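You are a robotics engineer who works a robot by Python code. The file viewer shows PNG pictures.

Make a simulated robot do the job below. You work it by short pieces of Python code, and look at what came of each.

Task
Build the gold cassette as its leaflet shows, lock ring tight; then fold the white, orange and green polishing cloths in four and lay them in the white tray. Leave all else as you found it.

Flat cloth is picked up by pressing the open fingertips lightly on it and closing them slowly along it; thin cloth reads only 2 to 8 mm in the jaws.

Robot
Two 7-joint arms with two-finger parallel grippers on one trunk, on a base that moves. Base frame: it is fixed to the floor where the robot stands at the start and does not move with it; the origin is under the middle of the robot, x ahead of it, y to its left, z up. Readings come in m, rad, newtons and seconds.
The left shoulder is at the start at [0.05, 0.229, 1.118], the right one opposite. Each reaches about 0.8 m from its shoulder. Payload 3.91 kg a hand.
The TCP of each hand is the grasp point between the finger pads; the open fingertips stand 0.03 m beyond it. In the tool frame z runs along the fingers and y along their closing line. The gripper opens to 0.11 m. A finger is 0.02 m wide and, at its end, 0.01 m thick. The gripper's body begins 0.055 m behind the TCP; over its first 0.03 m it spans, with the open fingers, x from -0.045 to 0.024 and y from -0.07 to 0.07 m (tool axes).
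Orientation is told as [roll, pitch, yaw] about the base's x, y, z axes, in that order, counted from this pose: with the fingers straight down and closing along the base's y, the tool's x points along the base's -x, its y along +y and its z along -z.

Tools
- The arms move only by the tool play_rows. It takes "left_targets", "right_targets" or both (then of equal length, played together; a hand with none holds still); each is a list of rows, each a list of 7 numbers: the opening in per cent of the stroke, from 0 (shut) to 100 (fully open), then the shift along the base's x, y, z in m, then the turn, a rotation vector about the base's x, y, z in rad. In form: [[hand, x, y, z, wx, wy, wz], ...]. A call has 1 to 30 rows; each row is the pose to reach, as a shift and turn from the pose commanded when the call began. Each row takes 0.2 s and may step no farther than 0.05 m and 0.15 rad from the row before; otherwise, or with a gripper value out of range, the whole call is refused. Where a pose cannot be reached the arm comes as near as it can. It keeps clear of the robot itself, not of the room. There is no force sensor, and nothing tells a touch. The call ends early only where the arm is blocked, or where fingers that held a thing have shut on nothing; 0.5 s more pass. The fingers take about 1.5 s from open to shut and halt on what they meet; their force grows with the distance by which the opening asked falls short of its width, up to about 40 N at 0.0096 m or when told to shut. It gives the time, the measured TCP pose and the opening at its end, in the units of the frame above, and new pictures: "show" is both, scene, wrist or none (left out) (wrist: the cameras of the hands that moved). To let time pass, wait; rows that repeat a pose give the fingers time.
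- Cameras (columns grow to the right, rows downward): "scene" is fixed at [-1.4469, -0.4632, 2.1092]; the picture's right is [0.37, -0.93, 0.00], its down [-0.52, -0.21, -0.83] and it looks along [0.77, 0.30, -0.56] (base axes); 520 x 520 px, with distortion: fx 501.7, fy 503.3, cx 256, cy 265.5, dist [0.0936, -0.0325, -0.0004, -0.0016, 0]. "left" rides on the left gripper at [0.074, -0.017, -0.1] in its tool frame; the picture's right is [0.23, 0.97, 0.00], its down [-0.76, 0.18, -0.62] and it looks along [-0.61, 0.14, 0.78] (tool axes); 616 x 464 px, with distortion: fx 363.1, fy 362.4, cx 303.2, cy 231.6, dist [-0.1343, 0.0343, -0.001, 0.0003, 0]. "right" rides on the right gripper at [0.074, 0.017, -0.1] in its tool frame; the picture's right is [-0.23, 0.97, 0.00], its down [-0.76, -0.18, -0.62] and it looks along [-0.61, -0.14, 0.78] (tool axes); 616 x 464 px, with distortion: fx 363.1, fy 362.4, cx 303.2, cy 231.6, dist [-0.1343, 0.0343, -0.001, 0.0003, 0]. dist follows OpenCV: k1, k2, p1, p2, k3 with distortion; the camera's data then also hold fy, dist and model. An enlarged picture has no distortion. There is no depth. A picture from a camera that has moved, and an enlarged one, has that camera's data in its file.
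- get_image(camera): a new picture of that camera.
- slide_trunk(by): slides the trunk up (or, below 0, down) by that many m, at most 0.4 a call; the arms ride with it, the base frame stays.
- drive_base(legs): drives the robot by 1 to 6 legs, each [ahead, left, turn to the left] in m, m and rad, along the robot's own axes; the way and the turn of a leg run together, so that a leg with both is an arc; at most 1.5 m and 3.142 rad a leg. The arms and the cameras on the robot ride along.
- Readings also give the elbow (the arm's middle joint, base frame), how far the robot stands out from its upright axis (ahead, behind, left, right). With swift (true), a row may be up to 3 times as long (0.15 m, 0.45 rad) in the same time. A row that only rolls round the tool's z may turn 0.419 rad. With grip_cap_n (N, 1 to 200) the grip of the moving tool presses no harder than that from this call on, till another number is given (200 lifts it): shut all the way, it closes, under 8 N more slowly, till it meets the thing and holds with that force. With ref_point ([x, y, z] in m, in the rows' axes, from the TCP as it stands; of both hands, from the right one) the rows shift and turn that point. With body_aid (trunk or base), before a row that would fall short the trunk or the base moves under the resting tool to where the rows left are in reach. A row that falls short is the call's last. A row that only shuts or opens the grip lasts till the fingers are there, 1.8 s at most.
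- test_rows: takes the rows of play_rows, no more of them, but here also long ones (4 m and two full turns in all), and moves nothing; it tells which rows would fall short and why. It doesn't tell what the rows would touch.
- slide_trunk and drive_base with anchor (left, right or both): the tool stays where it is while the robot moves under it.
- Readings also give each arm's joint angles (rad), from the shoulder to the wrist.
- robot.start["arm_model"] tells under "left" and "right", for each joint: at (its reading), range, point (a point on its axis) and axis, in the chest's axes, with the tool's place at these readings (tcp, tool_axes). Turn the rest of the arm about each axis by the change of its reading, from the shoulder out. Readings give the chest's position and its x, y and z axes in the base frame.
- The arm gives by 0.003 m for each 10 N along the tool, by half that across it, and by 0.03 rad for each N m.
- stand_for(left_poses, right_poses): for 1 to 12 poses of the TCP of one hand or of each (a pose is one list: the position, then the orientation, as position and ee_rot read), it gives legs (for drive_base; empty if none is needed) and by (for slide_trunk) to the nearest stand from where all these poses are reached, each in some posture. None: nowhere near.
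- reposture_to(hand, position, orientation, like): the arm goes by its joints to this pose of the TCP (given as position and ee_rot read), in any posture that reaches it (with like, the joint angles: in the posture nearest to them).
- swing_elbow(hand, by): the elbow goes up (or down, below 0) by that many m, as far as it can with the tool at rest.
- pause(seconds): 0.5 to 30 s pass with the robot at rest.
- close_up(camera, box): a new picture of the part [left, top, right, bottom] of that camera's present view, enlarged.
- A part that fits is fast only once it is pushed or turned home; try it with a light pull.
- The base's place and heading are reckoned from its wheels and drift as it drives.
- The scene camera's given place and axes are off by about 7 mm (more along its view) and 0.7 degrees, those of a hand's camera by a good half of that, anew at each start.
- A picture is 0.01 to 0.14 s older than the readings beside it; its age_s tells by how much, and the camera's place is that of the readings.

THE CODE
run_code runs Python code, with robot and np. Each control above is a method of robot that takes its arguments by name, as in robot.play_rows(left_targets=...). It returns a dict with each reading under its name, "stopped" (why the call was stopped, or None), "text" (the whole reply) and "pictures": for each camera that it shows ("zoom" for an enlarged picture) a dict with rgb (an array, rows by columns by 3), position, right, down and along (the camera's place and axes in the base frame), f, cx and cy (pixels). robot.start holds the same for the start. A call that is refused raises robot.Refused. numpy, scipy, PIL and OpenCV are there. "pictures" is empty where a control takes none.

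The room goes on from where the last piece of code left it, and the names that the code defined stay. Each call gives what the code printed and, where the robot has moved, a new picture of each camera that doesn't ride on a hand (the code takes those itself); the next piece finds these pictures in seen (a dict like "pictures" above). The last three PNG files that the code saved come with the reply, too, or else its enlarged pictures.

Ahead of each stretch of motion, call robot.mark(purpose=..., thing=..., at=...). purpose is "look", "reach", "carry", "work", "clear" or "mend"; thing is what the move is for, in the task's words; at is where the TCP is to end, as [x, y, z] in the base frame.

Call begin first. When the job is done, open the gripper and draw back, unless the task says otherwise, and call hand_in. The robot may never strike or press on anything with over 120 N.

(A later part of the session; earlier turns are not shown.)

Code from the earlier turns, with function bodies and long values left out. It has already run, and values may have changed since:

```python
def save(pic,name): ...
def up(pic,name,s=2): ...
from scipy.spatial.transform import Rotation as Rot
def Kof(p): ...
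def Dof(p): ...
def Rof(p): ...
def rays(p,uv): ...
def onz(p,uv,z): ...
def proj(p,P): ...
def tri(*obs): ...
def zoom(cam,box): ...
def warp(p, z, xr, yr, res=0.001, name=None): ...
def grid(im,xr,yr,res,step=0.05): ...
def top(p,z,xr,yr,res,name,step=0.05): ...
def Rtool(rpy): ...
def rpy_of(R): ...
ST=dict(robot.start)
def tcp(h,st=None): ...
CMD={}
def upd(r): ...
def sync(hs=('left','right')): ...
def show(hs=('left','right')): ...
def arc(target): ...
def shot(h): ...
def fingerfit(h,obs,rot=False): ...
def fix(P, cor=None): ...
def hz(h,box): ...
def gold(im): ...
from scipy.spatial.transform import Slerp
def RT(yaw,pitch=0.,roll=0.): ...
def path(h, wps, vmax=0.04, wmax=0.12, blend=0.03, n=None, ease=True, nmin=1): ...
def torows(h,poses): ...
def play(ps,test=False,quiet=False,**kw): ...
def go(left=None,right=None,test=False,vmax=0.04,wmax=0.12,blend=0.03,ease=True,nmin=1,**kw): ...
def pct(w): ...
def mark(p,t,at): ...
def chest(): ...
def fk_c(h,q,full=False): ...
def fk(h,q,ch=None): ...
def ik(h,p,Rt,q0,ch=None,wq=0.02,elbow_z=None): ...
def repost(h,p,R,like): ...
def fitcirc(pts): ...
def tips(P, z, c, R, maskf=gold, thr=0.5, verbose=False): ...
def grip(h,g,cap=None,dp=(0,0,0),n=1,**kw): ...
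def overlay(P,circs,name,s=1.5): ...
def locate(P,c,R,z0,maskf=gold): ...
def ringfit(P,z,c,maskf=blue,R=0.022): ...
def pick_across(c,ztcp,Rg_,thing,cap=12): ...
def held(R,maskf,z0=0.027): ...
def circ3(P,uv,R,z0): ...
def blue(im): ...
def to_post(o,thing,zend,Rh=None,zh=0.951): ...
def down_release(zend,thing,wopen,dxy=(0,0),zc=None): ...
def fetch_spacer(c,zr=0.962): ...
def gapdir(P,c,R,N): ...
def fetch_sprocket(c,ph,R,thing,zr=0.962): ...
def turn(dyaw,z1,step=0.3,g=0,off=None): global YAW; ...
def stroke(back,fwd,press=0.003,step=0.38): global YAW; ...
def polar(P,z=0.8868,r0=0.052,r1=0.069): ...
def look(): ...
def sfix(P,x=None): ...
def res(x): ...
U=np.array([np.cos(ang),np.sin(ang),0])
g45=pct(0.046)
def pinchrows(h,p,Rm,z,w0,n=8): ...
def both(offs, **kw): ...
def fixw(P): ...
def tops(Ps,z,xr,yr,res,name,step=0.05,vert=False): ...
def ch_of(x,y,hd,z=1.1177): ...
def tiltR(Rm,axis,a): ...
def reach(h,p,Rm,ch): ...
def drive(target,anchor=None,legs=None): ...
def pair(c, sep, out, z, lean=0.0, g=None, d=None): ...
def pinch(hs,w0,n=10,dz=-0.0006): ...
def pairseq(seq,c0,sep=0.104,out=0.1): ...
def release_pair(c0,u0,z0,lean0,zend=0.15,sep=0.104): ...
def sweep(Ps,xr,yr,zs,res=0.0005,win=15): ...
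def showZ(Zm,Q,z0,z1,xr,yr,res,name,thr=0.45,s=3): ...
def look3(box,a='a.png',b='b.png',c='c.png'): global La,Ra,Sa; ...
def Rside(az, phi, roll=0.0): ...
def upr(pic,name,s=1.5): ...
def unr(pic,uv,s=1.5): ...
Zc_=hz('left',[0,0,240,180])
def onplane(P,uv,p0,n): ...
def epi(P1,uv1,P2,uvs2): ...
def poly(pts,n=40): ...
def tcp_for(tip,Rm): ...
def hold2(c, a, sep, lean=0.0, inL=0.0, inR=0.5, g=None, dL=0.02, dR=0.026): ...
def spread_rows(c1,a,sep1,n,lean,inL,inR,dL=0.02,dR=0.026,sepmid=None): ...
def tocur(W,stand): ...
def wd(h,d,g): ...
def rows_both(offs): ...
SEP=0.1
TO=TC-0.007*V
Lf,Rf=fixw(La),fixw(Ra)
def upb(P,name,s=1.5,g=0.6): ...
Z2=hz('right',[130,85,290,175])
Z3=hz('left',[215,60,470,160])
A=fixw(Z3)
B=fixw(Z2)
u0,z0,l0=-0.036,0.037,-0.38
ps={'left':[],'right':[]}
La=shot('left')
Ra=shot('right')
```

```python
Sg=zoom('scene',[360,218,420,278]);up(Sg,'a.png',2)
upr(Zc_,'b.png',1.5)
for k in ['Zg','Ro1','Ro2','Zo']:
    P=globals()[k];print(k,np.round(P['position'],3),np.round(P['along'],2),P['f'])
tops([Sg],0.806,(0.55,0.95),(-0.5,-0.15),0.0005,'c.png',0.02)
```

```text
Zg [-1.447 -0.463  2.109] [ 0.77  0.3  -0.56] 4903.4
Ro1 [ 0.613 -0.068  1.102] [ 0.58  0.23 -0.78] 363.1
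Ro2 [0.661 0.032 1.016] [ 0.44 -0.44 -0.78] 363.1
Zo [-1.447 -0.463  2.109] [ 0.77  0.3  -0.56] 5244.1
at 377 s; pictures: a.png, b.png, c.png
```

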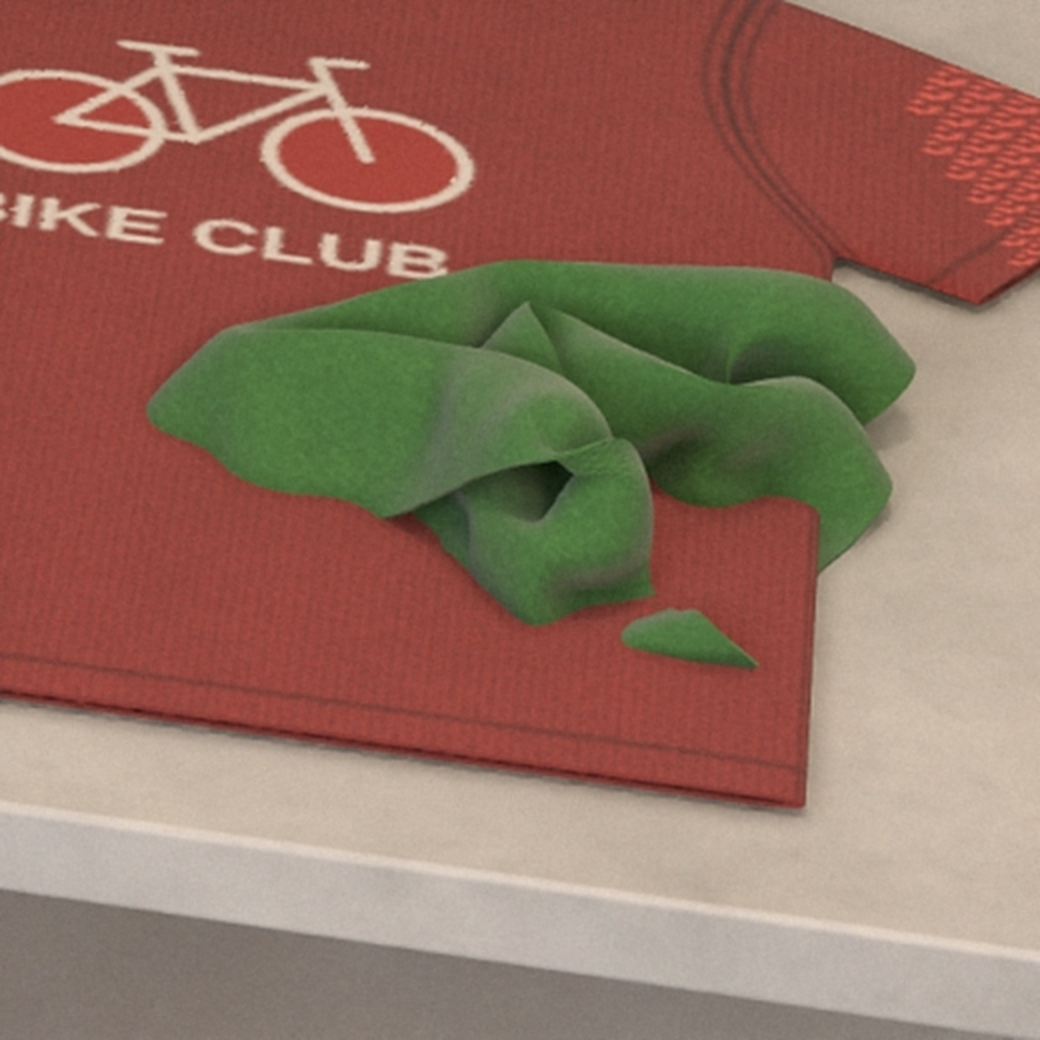

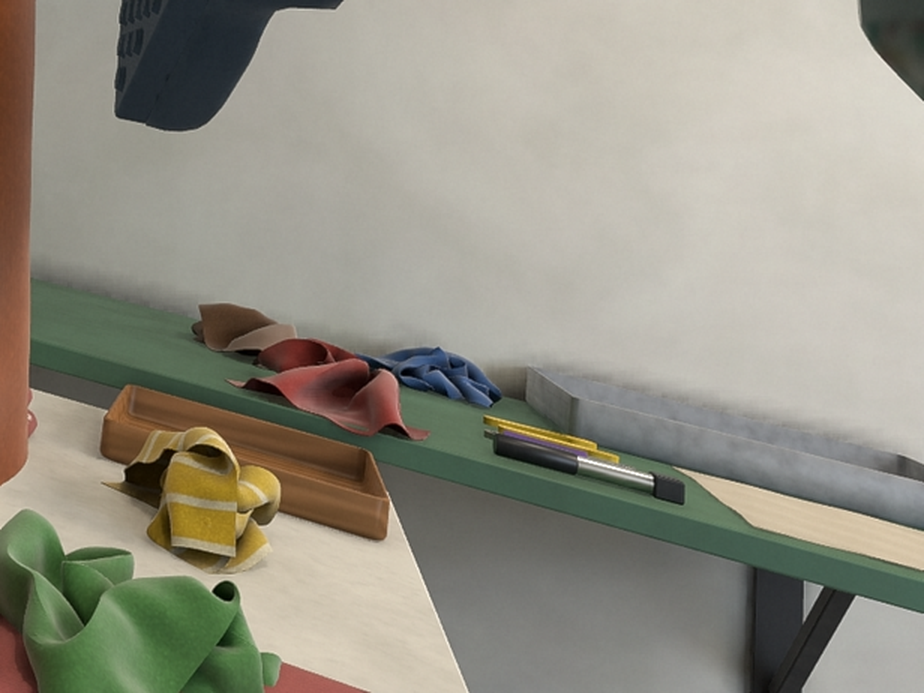

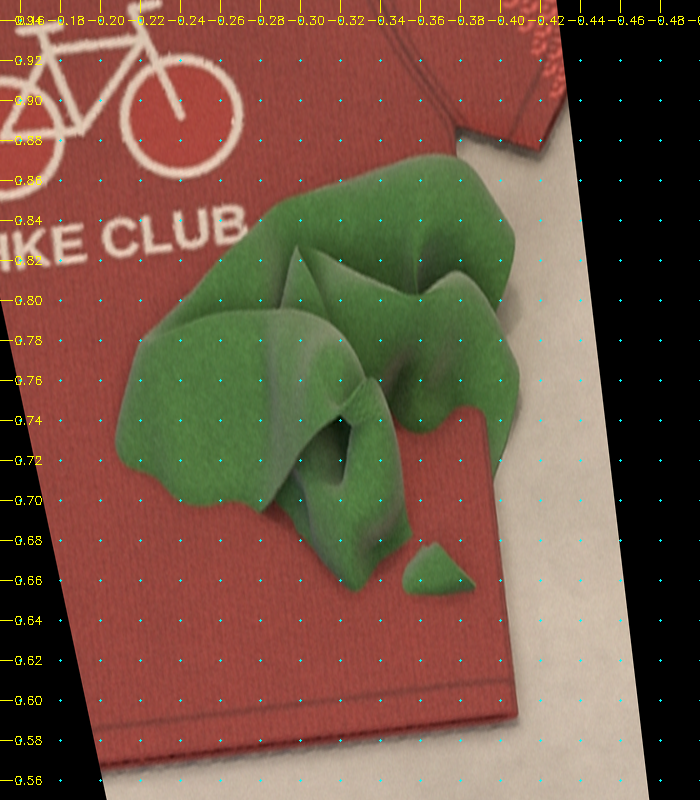

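```python
SG=(0.245,-0.12,np.radians(-15))
mark('reach','green polishing cloth',[0.72,-0.30,1.05])
drive(SG)
La=shot('left');Ra=shot('right');up(La,'a.png',1.5);up(Ra,'b.png',1.5)
print(proj(fixw(La),[0.75,-0.32,0.82]),proj(fixw(Ra),[0.75,-0.32,0.82]))
```

```text
[[-0.1150944112694129, -0.405883456233194, -1.0627993877991495]] []
left [ 0.8432 -0.2125  1.0492] [ 0.035 -0.099 -2.524] w 0.085 q [1.768, 0.063, -1.504, 0.688, 1.74, -1.744, -1.625] el [0.652, 0.0171, 1.1771]
right [ 0.7359 -0.2885  1.0555] [-0.03  -0.098  0.627] w 0.085 q [1.801, 0.333, -1.487, 1.407, 1.71, -1.672, 0.229] el [0.5111, -0.505, 1.1839]
t 381.1 base [0.2554, -0.123, -0.242] chest [0.2534, -0.121, 1.1143] stopped None
[298.8628 175.7391] [267.3771  35.2109]
at 381 s; pictures: scene, a.png, b.png
```

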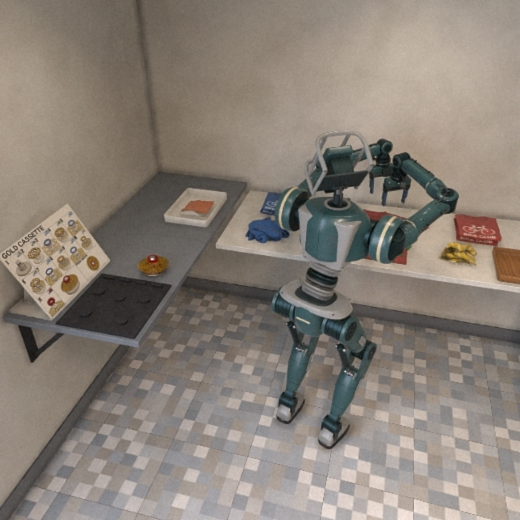

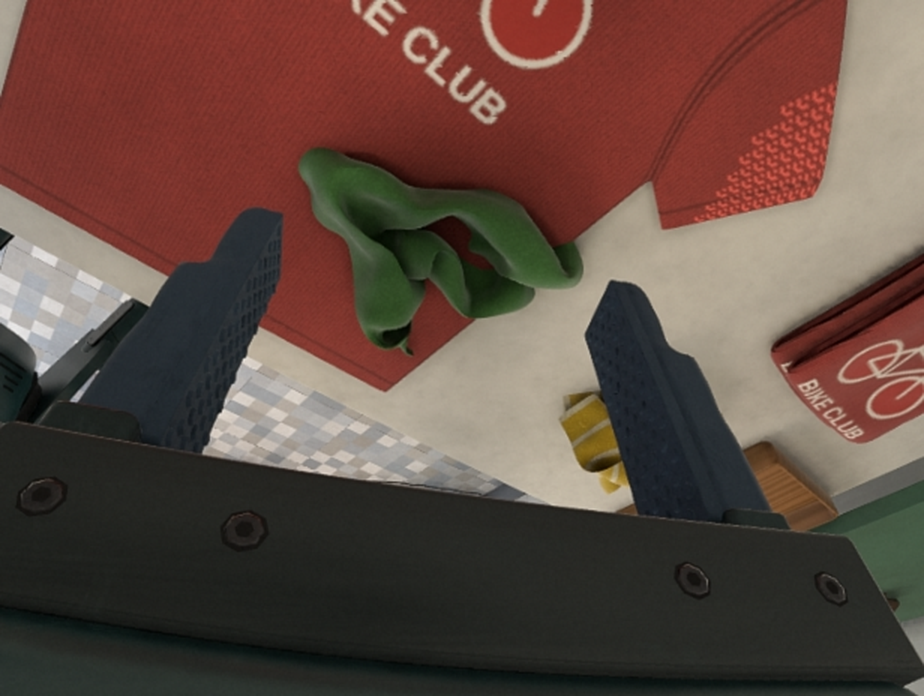

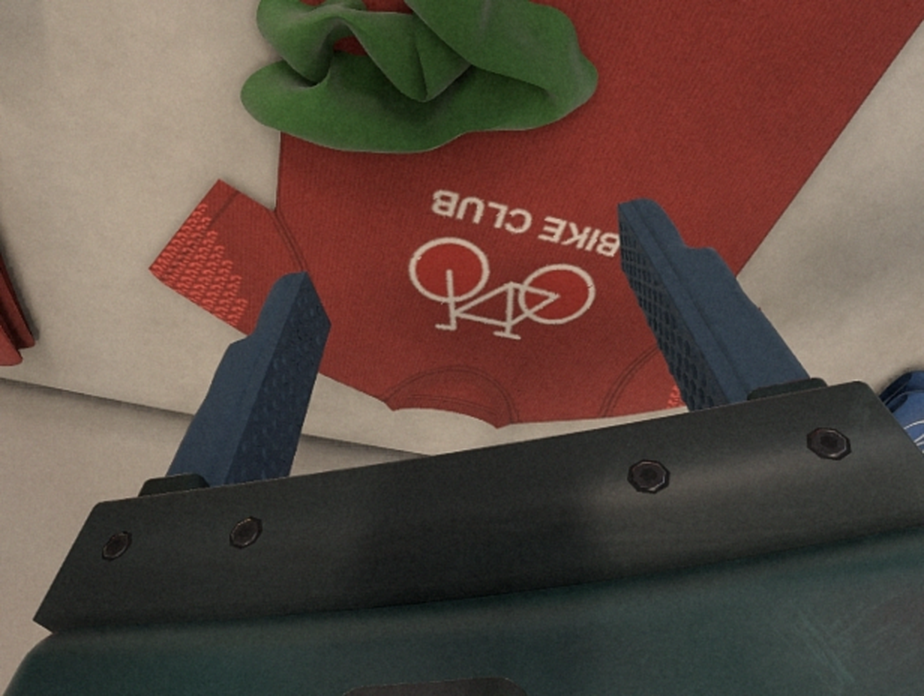

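```python
G1=hz('left',[185,85,400,250]);upb(G1,'a.png',2,g=0.6)
G2=hz('right',[150,0,410,130]);upb(G2,'b.png',2,g=0.6)
G3=hz('left',[220,160,324,245]);upb(G3,'c.png',2,g=0.55)
```

```text
at 381 s; pictures: a.png, b.png, c.png
```

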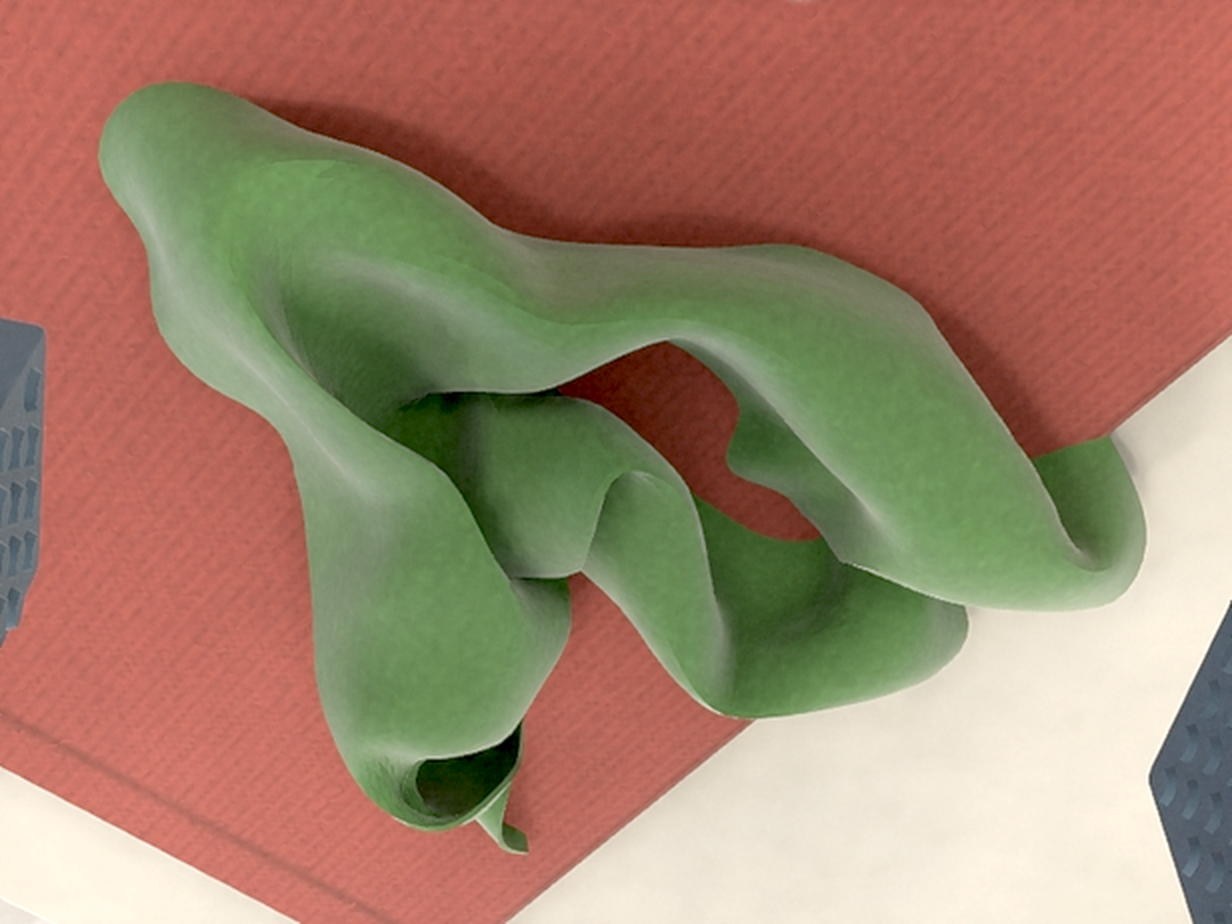

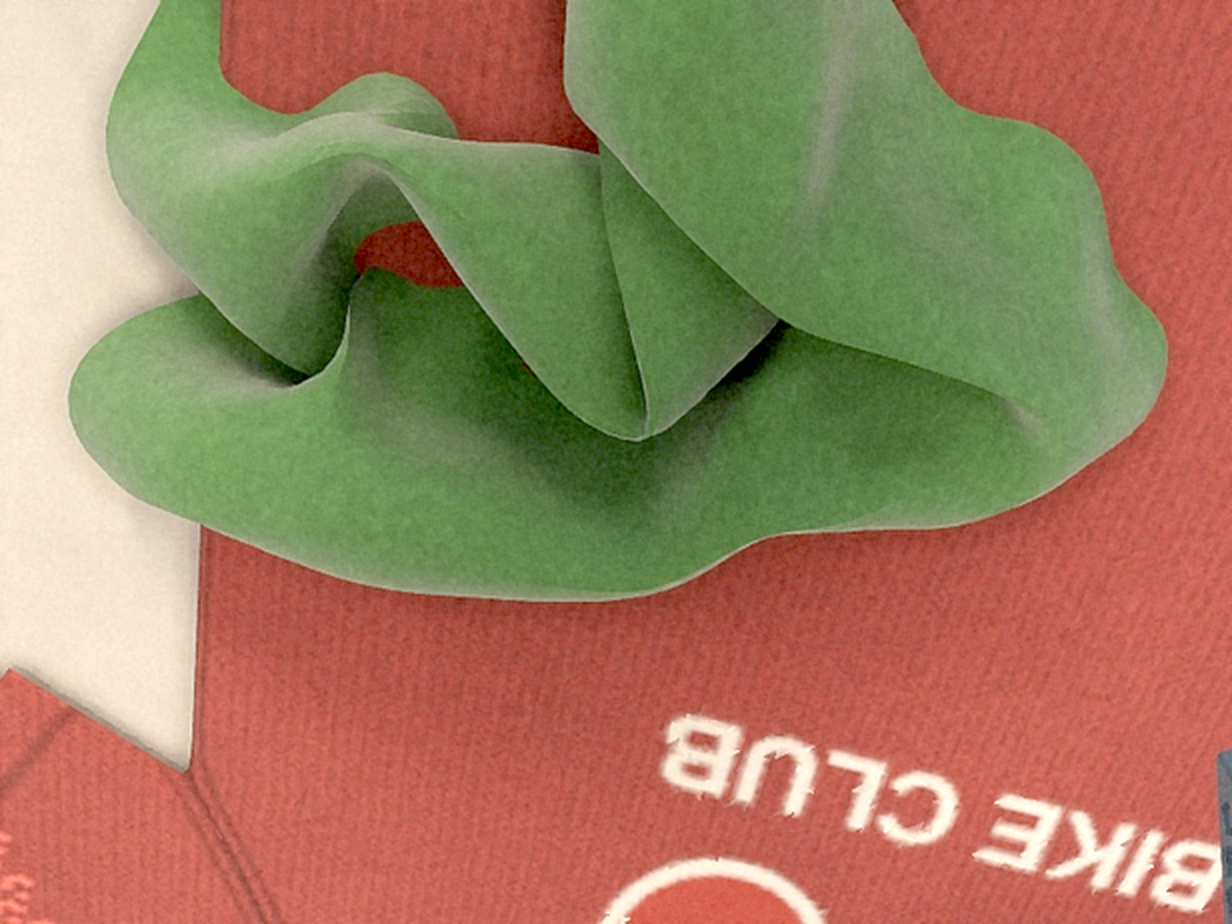

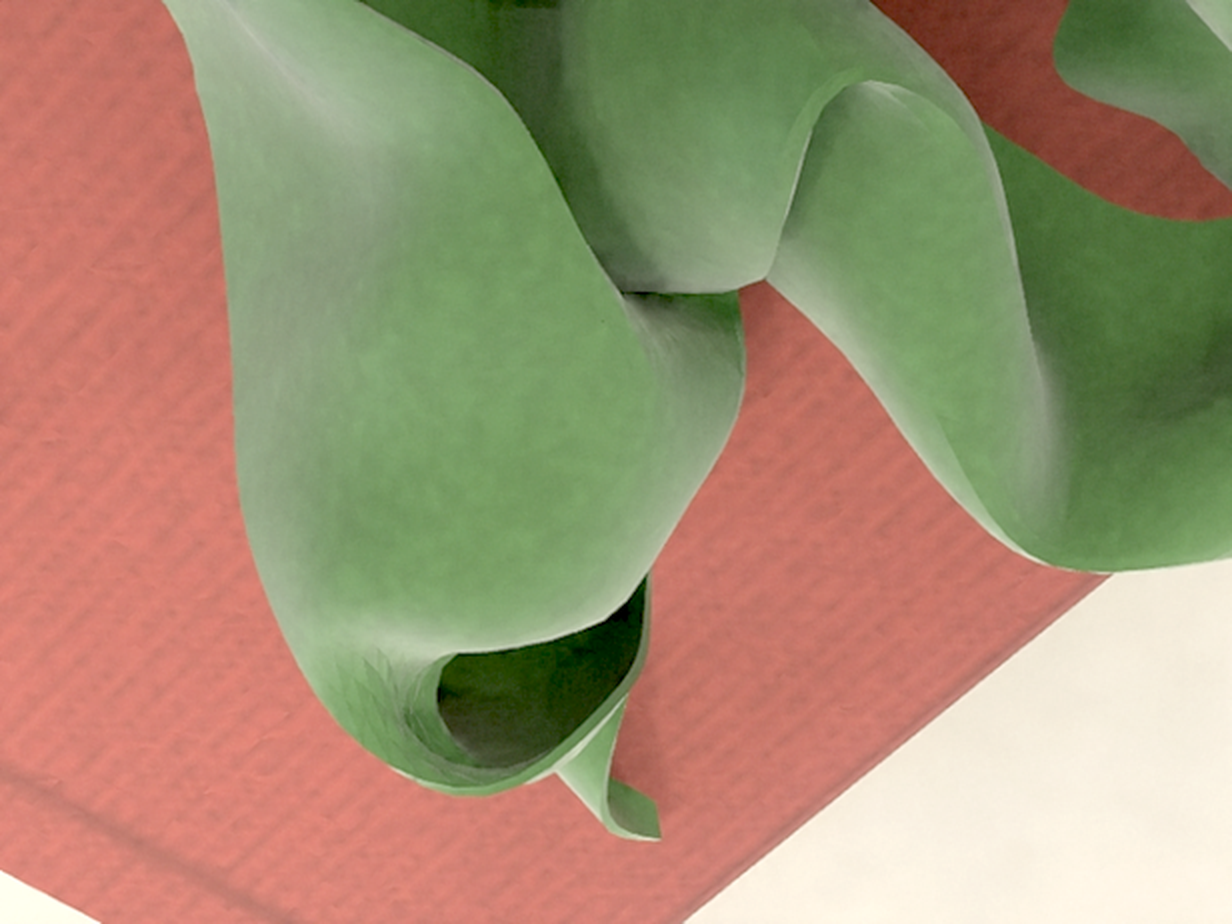

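```python
print(tri((fixw(G3),np.array([660,838])/2),(sfix(Sg),np.array([757,665])/2)))
RLv=Rside(-1.5,0.45)
plv=np.array([0.735,0.0,1.085])
prh=np.array([0.648,-0.385,0.935]);Rrh=RT(1.35)
Lw=[(np.array([0.80,-0.08,1.08]),Slerp([0,1],Rot.from_matrix([CMD['left'][1],RLv]))(0.55).as_matrix(),pct(0.06)),(plv,RLv,pct(0.04))]
Rw=[(np.array([0.67,-0.36,1.0]),RT(1.1),pct(0.05)),(prh,Rrh,g45)]
r=go(Lw,Rw,test=True,wmax=0.135)
if 'every row' in r['text']:
    mark('reach','green polishing cloth',prh)
    go(Lw,Rw,wmax=0.135)
    La=shot('left');Ra=shot('right');upr(La,'a.png',1.5);up(Ra,'b.png',1.5)
    print(proj(fixw(La),[0.648,-0.385,0.81]),proj(fixw(Ra),[0.648,-0.385,0.81]))
```

```text
(array([ 0.6555, -0.3845,  0.8049]), array([0.0036, 0.0036]))
every row is in reach
NOTE ["left joints allow a turn about the tool's z of: [2.094, -4.014]", "right joints allow a turn about the tool's z of: [3.491, -2.443]"]
left [ 0.7341 -0.0004  1.0847] err mm [-0.9 -0.4 -0.3] rot err [-0.0014  0.0029  0.0027] w 0.041 q [1.274, 1.381, -1.066, 1.939, 2.395, -0.962, -0.887] t 384.0
right [ 0.6475 -0.3855  0.9348] err mm [-0.5 -0.5 -0.2] rot err [-0.0011 -0.0049  0.002 ] w 0.0481 q [1.592, 0.737, -1.564, 1.845, 1.588, -1.583, -0.485] t 384.0
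[226.8958 -65.9316] [308.6399 106.1202]
at 384 s; pictures: scene, a.png, b.png
```

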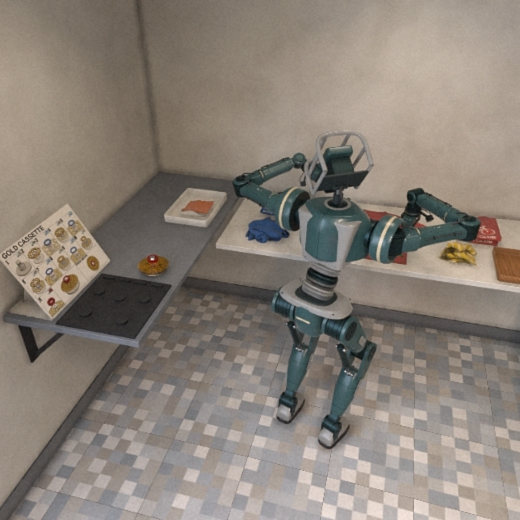

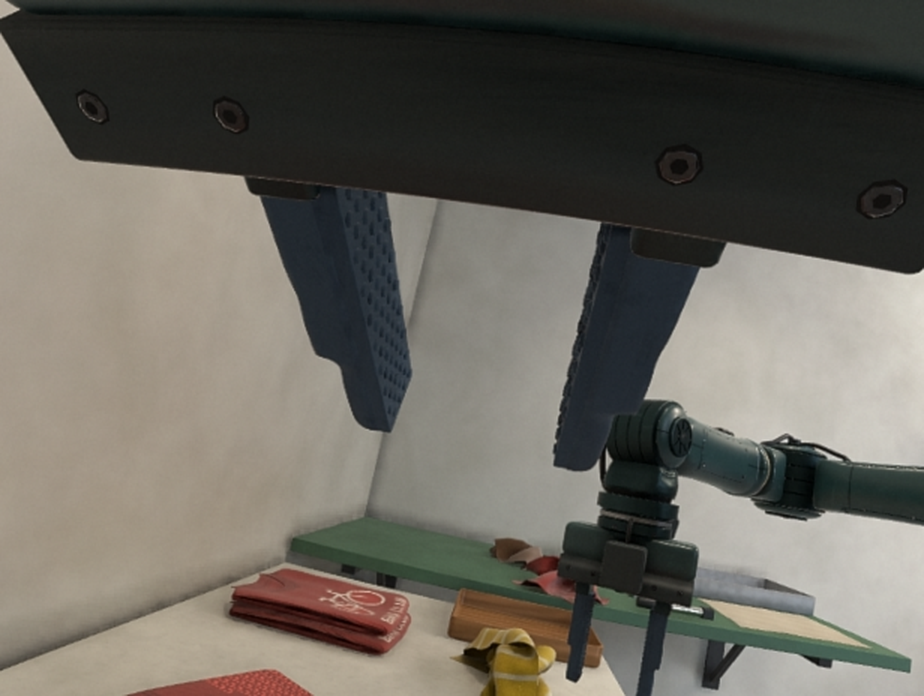

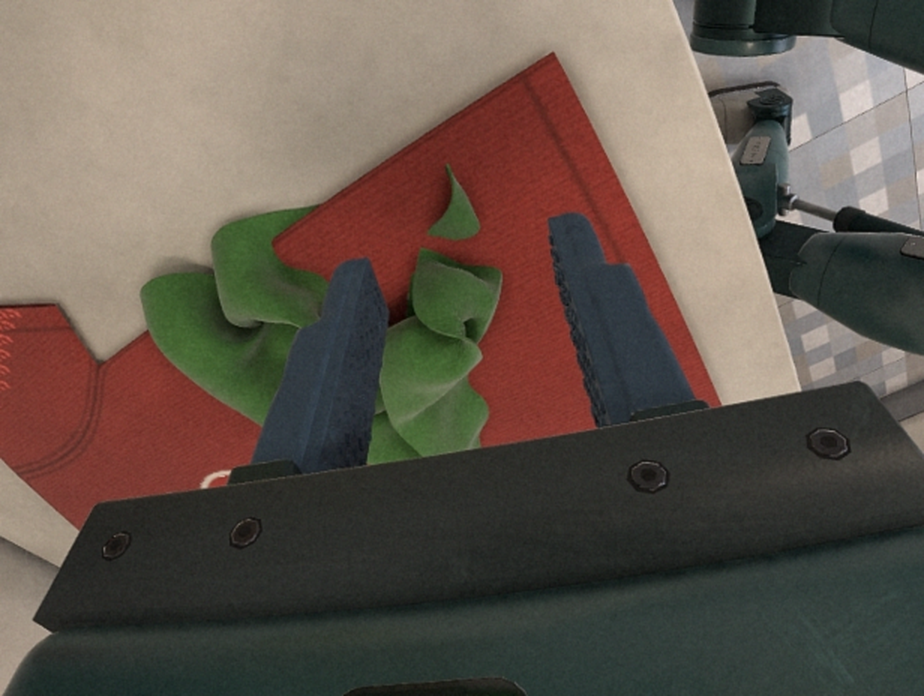

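```python
G4=hz('right',[250,95,370,235]);upb(G4,'a.png',2,g=0.6)
G5=hz('right',[130,120,260,260]);upb(G5,'b.png',2,g=0.6)
tops([G4,G3,Sg],0.808,(0.62,0.72),(-0.41,-0.31),0.0002,'c.png',0.01)
```

```text
at 384 s; pictures: a.png, b.png, c.png
```

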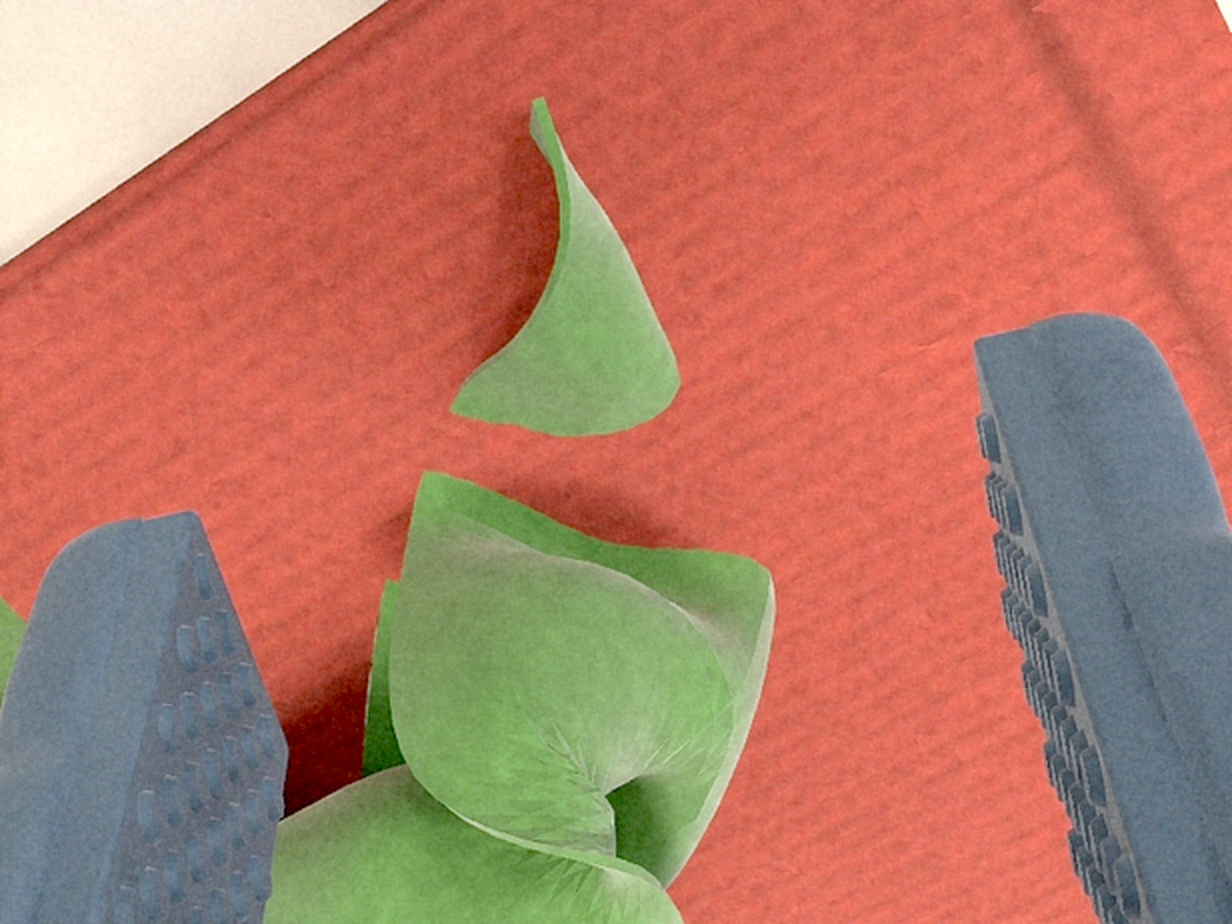

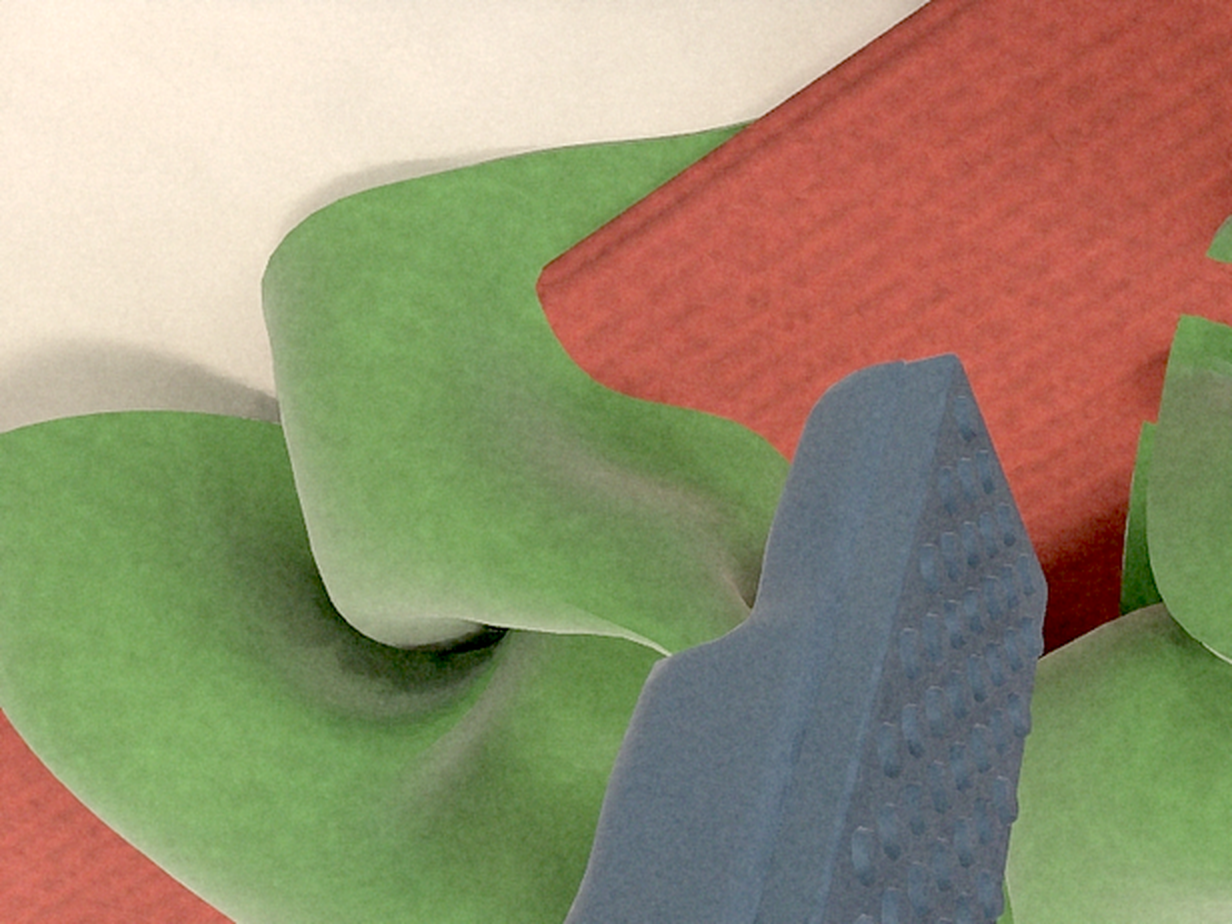

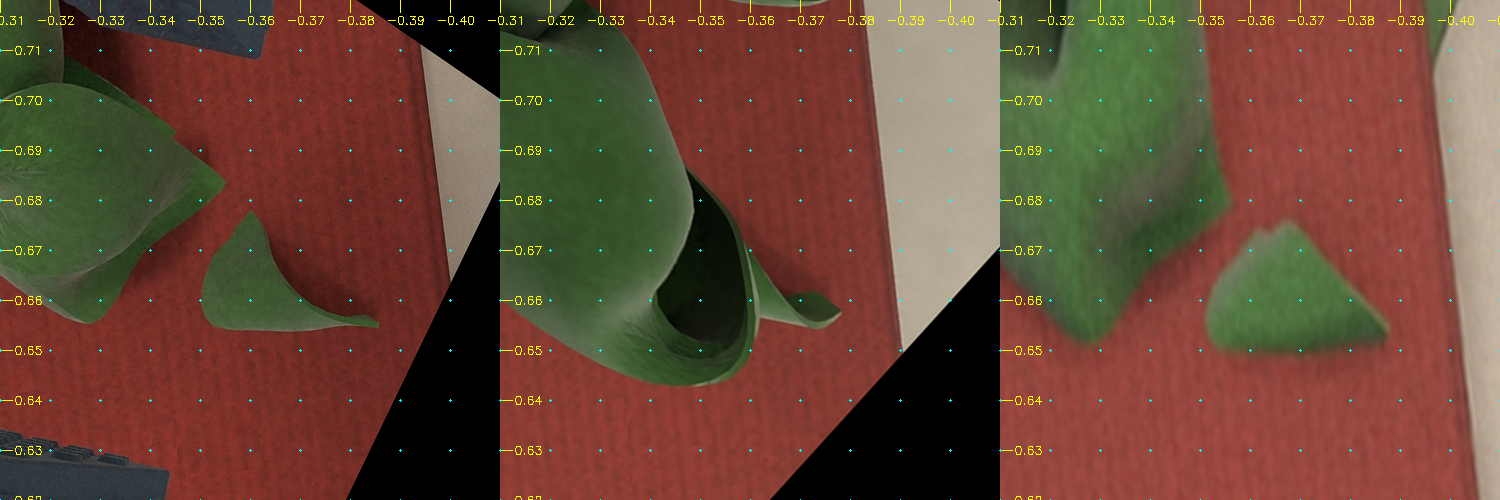

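```python
pG=np.array([0.657,-0.372,0.8445]);RG=RT(1.48)
mark('reach','green polishing cloth',pG)
go(right=[(pG+[-0.002,-0.002,0.03],RG,pct(0.032)),(pG,RG,pct(0.032))],vmax=0.025)
G6=hz('right',[200,80,420,245]);upb(G6,'a.png',2,g=0.6)
```

```text
NOTE ["right joints allow a turn about the tool's z of: [3.665, -2.269]"]
right [ 0.6566 -0.3721  0.8443] err mm [-0.4 -0.1 -0.2] rot err [-0.0002 -0.002   0.    ] w 0.032 q [1.442, 0.668, -1.658, 1.772, 1.436, -1.428, -0.602] t 385.6
at 386 s; pictures: scene, a.png
```

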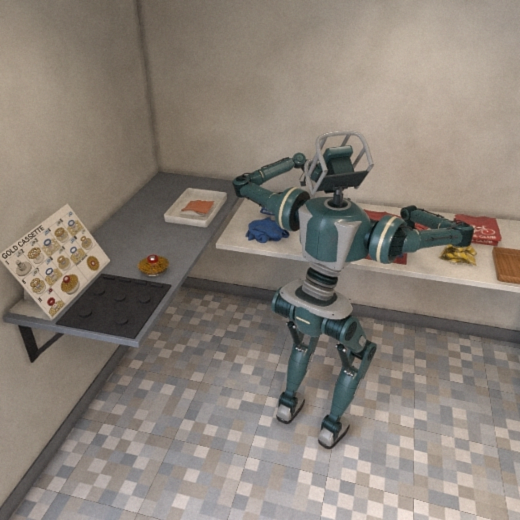

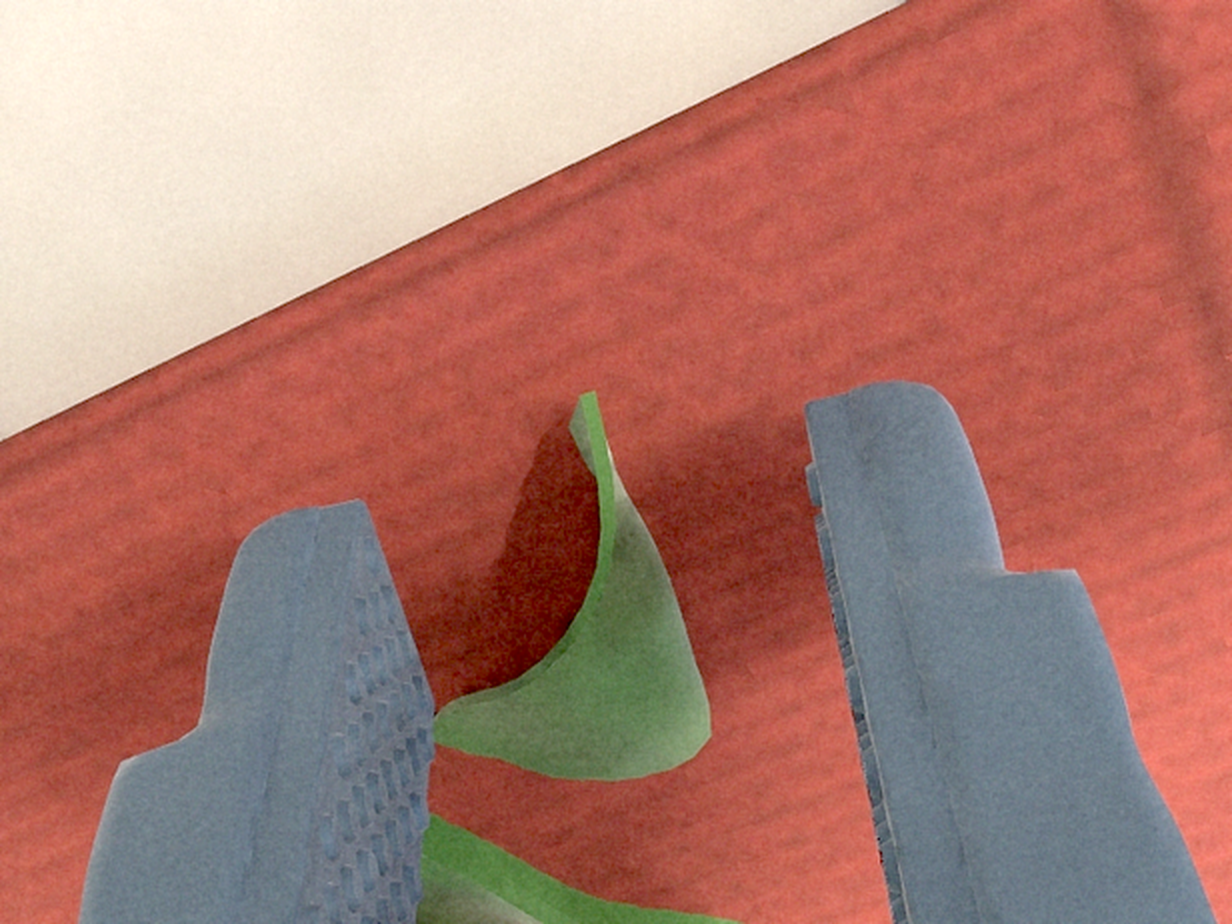

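```python
play({'right':[(pG+[0,0,-0.006],RG,pct(0.032))]})
ez=tcp('right')[0][2]-CMD['right'][0][2]
G6=hz('right',[200,80,420,245]);upb(G6,'a.png',1.5,g=0.6)
if ez<0.001:
    mark('work','green polishing cloth',pG+[0,0,0.06])
    grip('right',0)
    go(right=[(pG+[0.004,0.008,0.06],RG,0)],vmax=0.02)
    Ra=shot('right');upb(Ra,'b.png',1.5,g=0.7)
```

```text
NOTE ["right joints allow a turn about the tool's z of: [3.665, -2.269]"]
right [ 0.6566 -0.3726  0.8383] err mm [-0.4 -0.6 -0.2] rot err [-0.002   0.0002  0.    ] w 0.032 q [1.431, 0.667, -1.662, 1.766, 1.426, -1.419, -0.604] t 386.2
NOTE ["right joints allow a turn about the tool's z of: [3.665, -2.269]"]
right [ 0.6566 -0.3726  0.8384] err mm [-0.4 -0.6 -0.1] rot err [-0.002   0.0002  0.    ] w 0.0017 q [1.431, 0.667, -1.662, 1.766, 1.426, -1.419, -0.604] t 387.3
NOTE ["right joints allow a turn about the tool's z of: [3.491, -2.269]"]
right [ 0.6605 -0.3644  0.9046] err mm [-0.5 -0.4  0.1] rot err [-0.002   0.0002  0.    ] w 0.0017 q [1.531, 0.656, -1.58, 1.787, 1.531, -1.545, -0.586] t 388.7
at 389 s; pictures: scene, a.png, b.png
```

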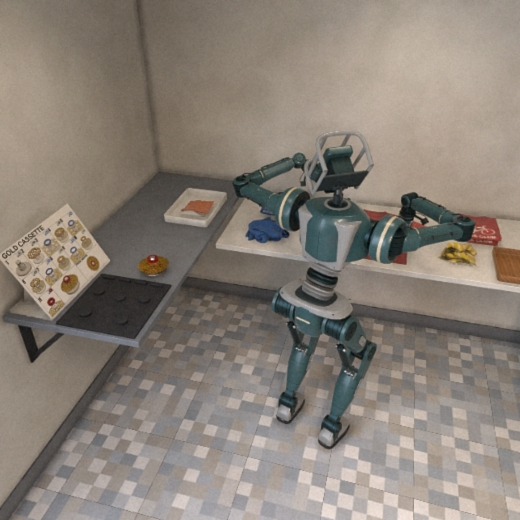

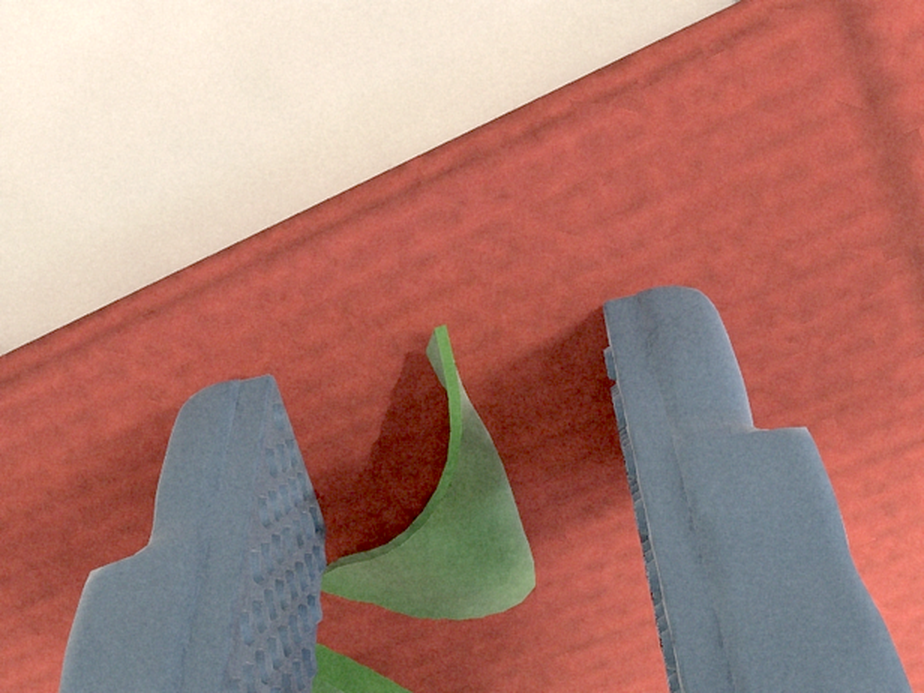

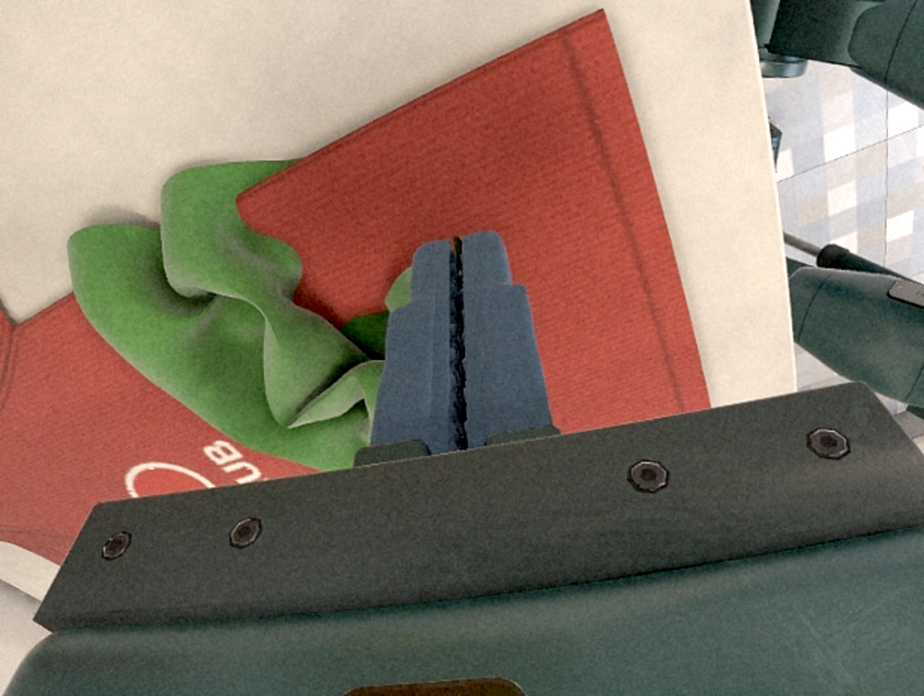

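```python
aG=ST['robot x, y, heading'][2]-np.pi/2;UhG=np.array([np.cos(aG),np.sin(aG),0])
RGh=Rot.from_rotvec(UhG*0.3).as_matrix()@RT(aG+np.pi,-0.15)
pH=np.array([0.72,-0.30,1.275])
Rw=[(np.array([0.70,-0.33,1.03]),None,0),(pH,RGh,0)]
r=go(right=Rw,test=True)
if 'every row' in r['text']:
    mark('work','green polishing cloth',pH)
    go(right=Rw,vmax=0.03)
    La=shot('left');Ra=shot('right');upr(La,'a.png',1.5);up(Ra,'b.png',1.5)
    Sa=zoom('scene',[330,130,450,270]);up(Sa,'c.png',2)
```

```text
every row is in reach
NOTE ["right joints allow a turn about the tool's z of: [3.665, -2.269]"]
right [ 0.7196 -0.3001  1.2755] err mm [-0.4 -0.1  0.5] rot err [ 0.0012 -0.0031  0.0022] w 0.0017 q [2.169, 0.288, -1.351, 1.14, 1.81, -1.84, -0.625] t 392.3
at 394 s; pictures: scene, a.png, b.png, c.png
```

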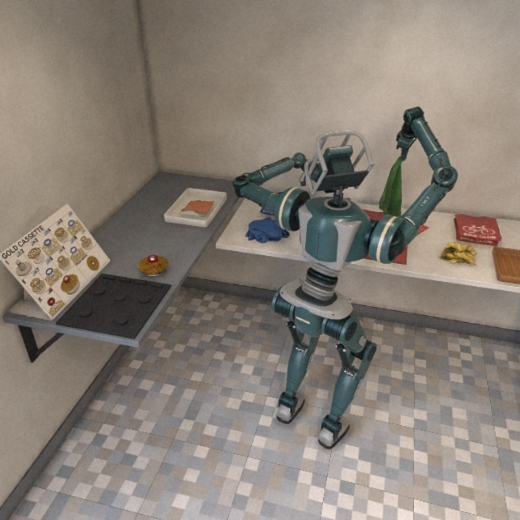

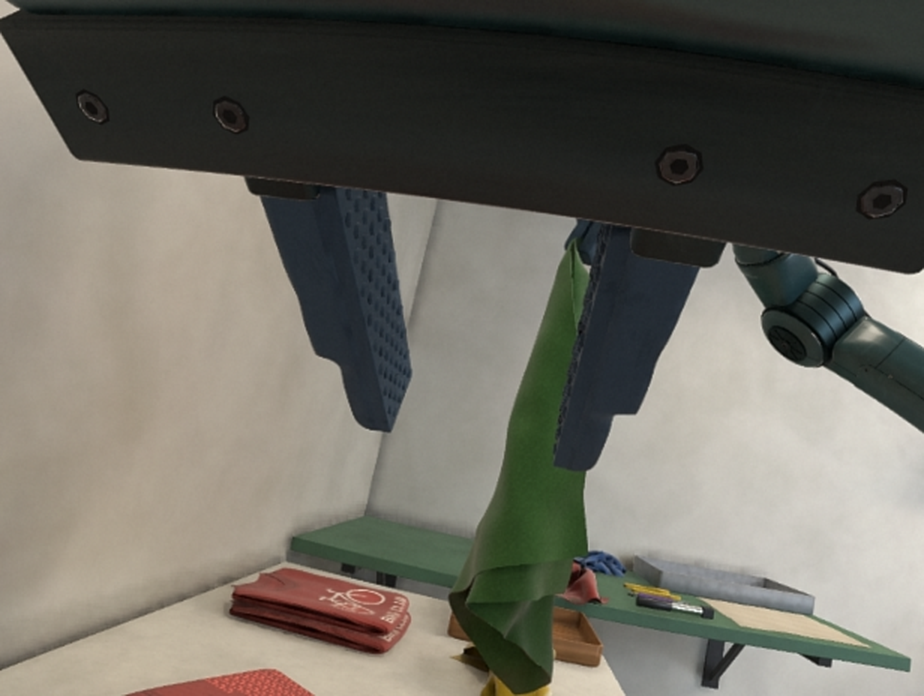

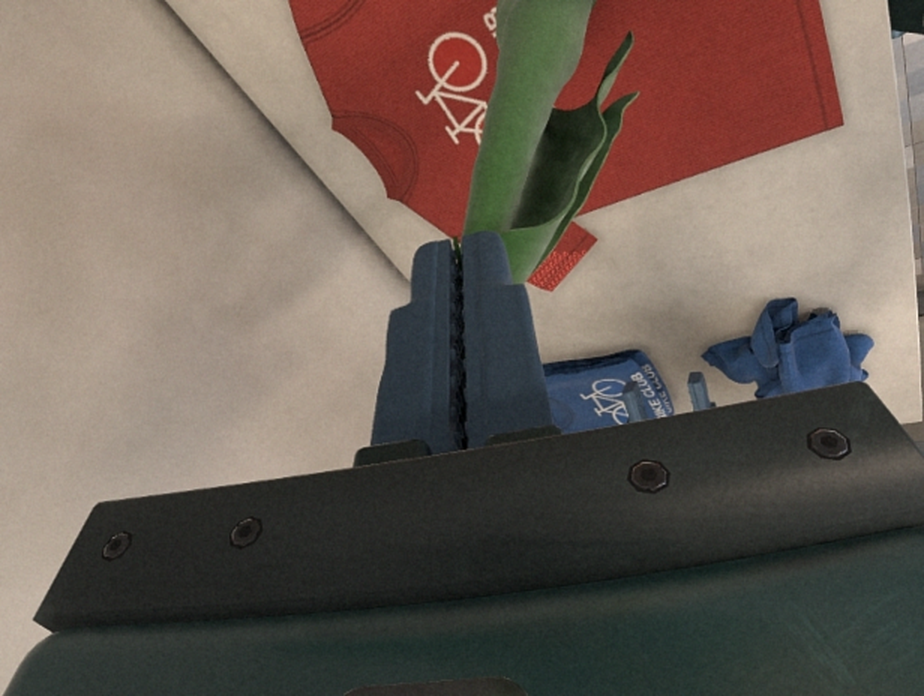

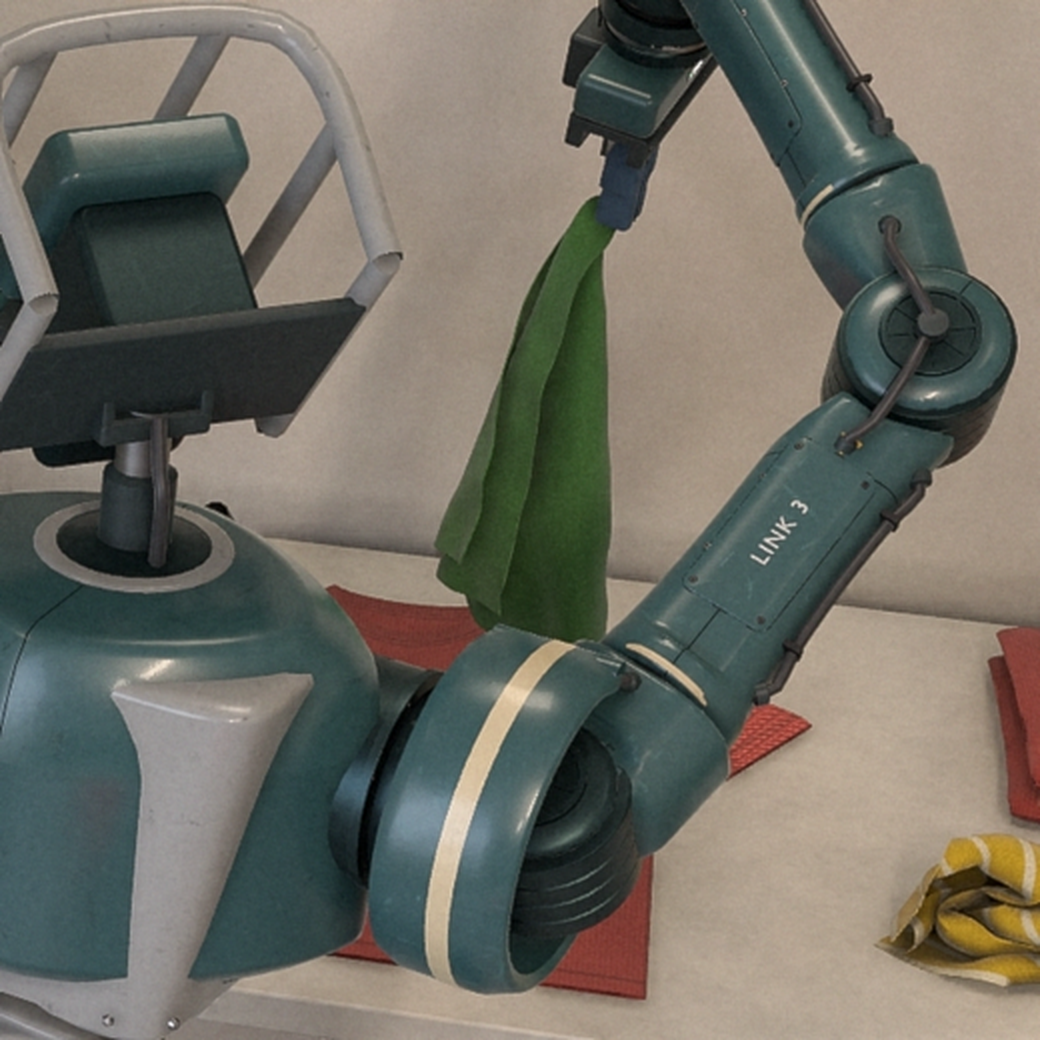

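```python
H1=hz('left',[190,0,350,130]);H1r=dict(H1);H1r['rgb']=np.asarray(H1['rgb'])[::-1,::-1];upb(H1r,'a.png',2,g=0.6)
H2=hz('right',[290,0,480,200]);upb(H2,'b.png',2,g=0.6)
H3=zoom('scene',[360,150,435,225]);upb(H3,'c.png',2,g=0.6)
```

```text
at 396 s; pictures: a.png, b.png, c.png
```

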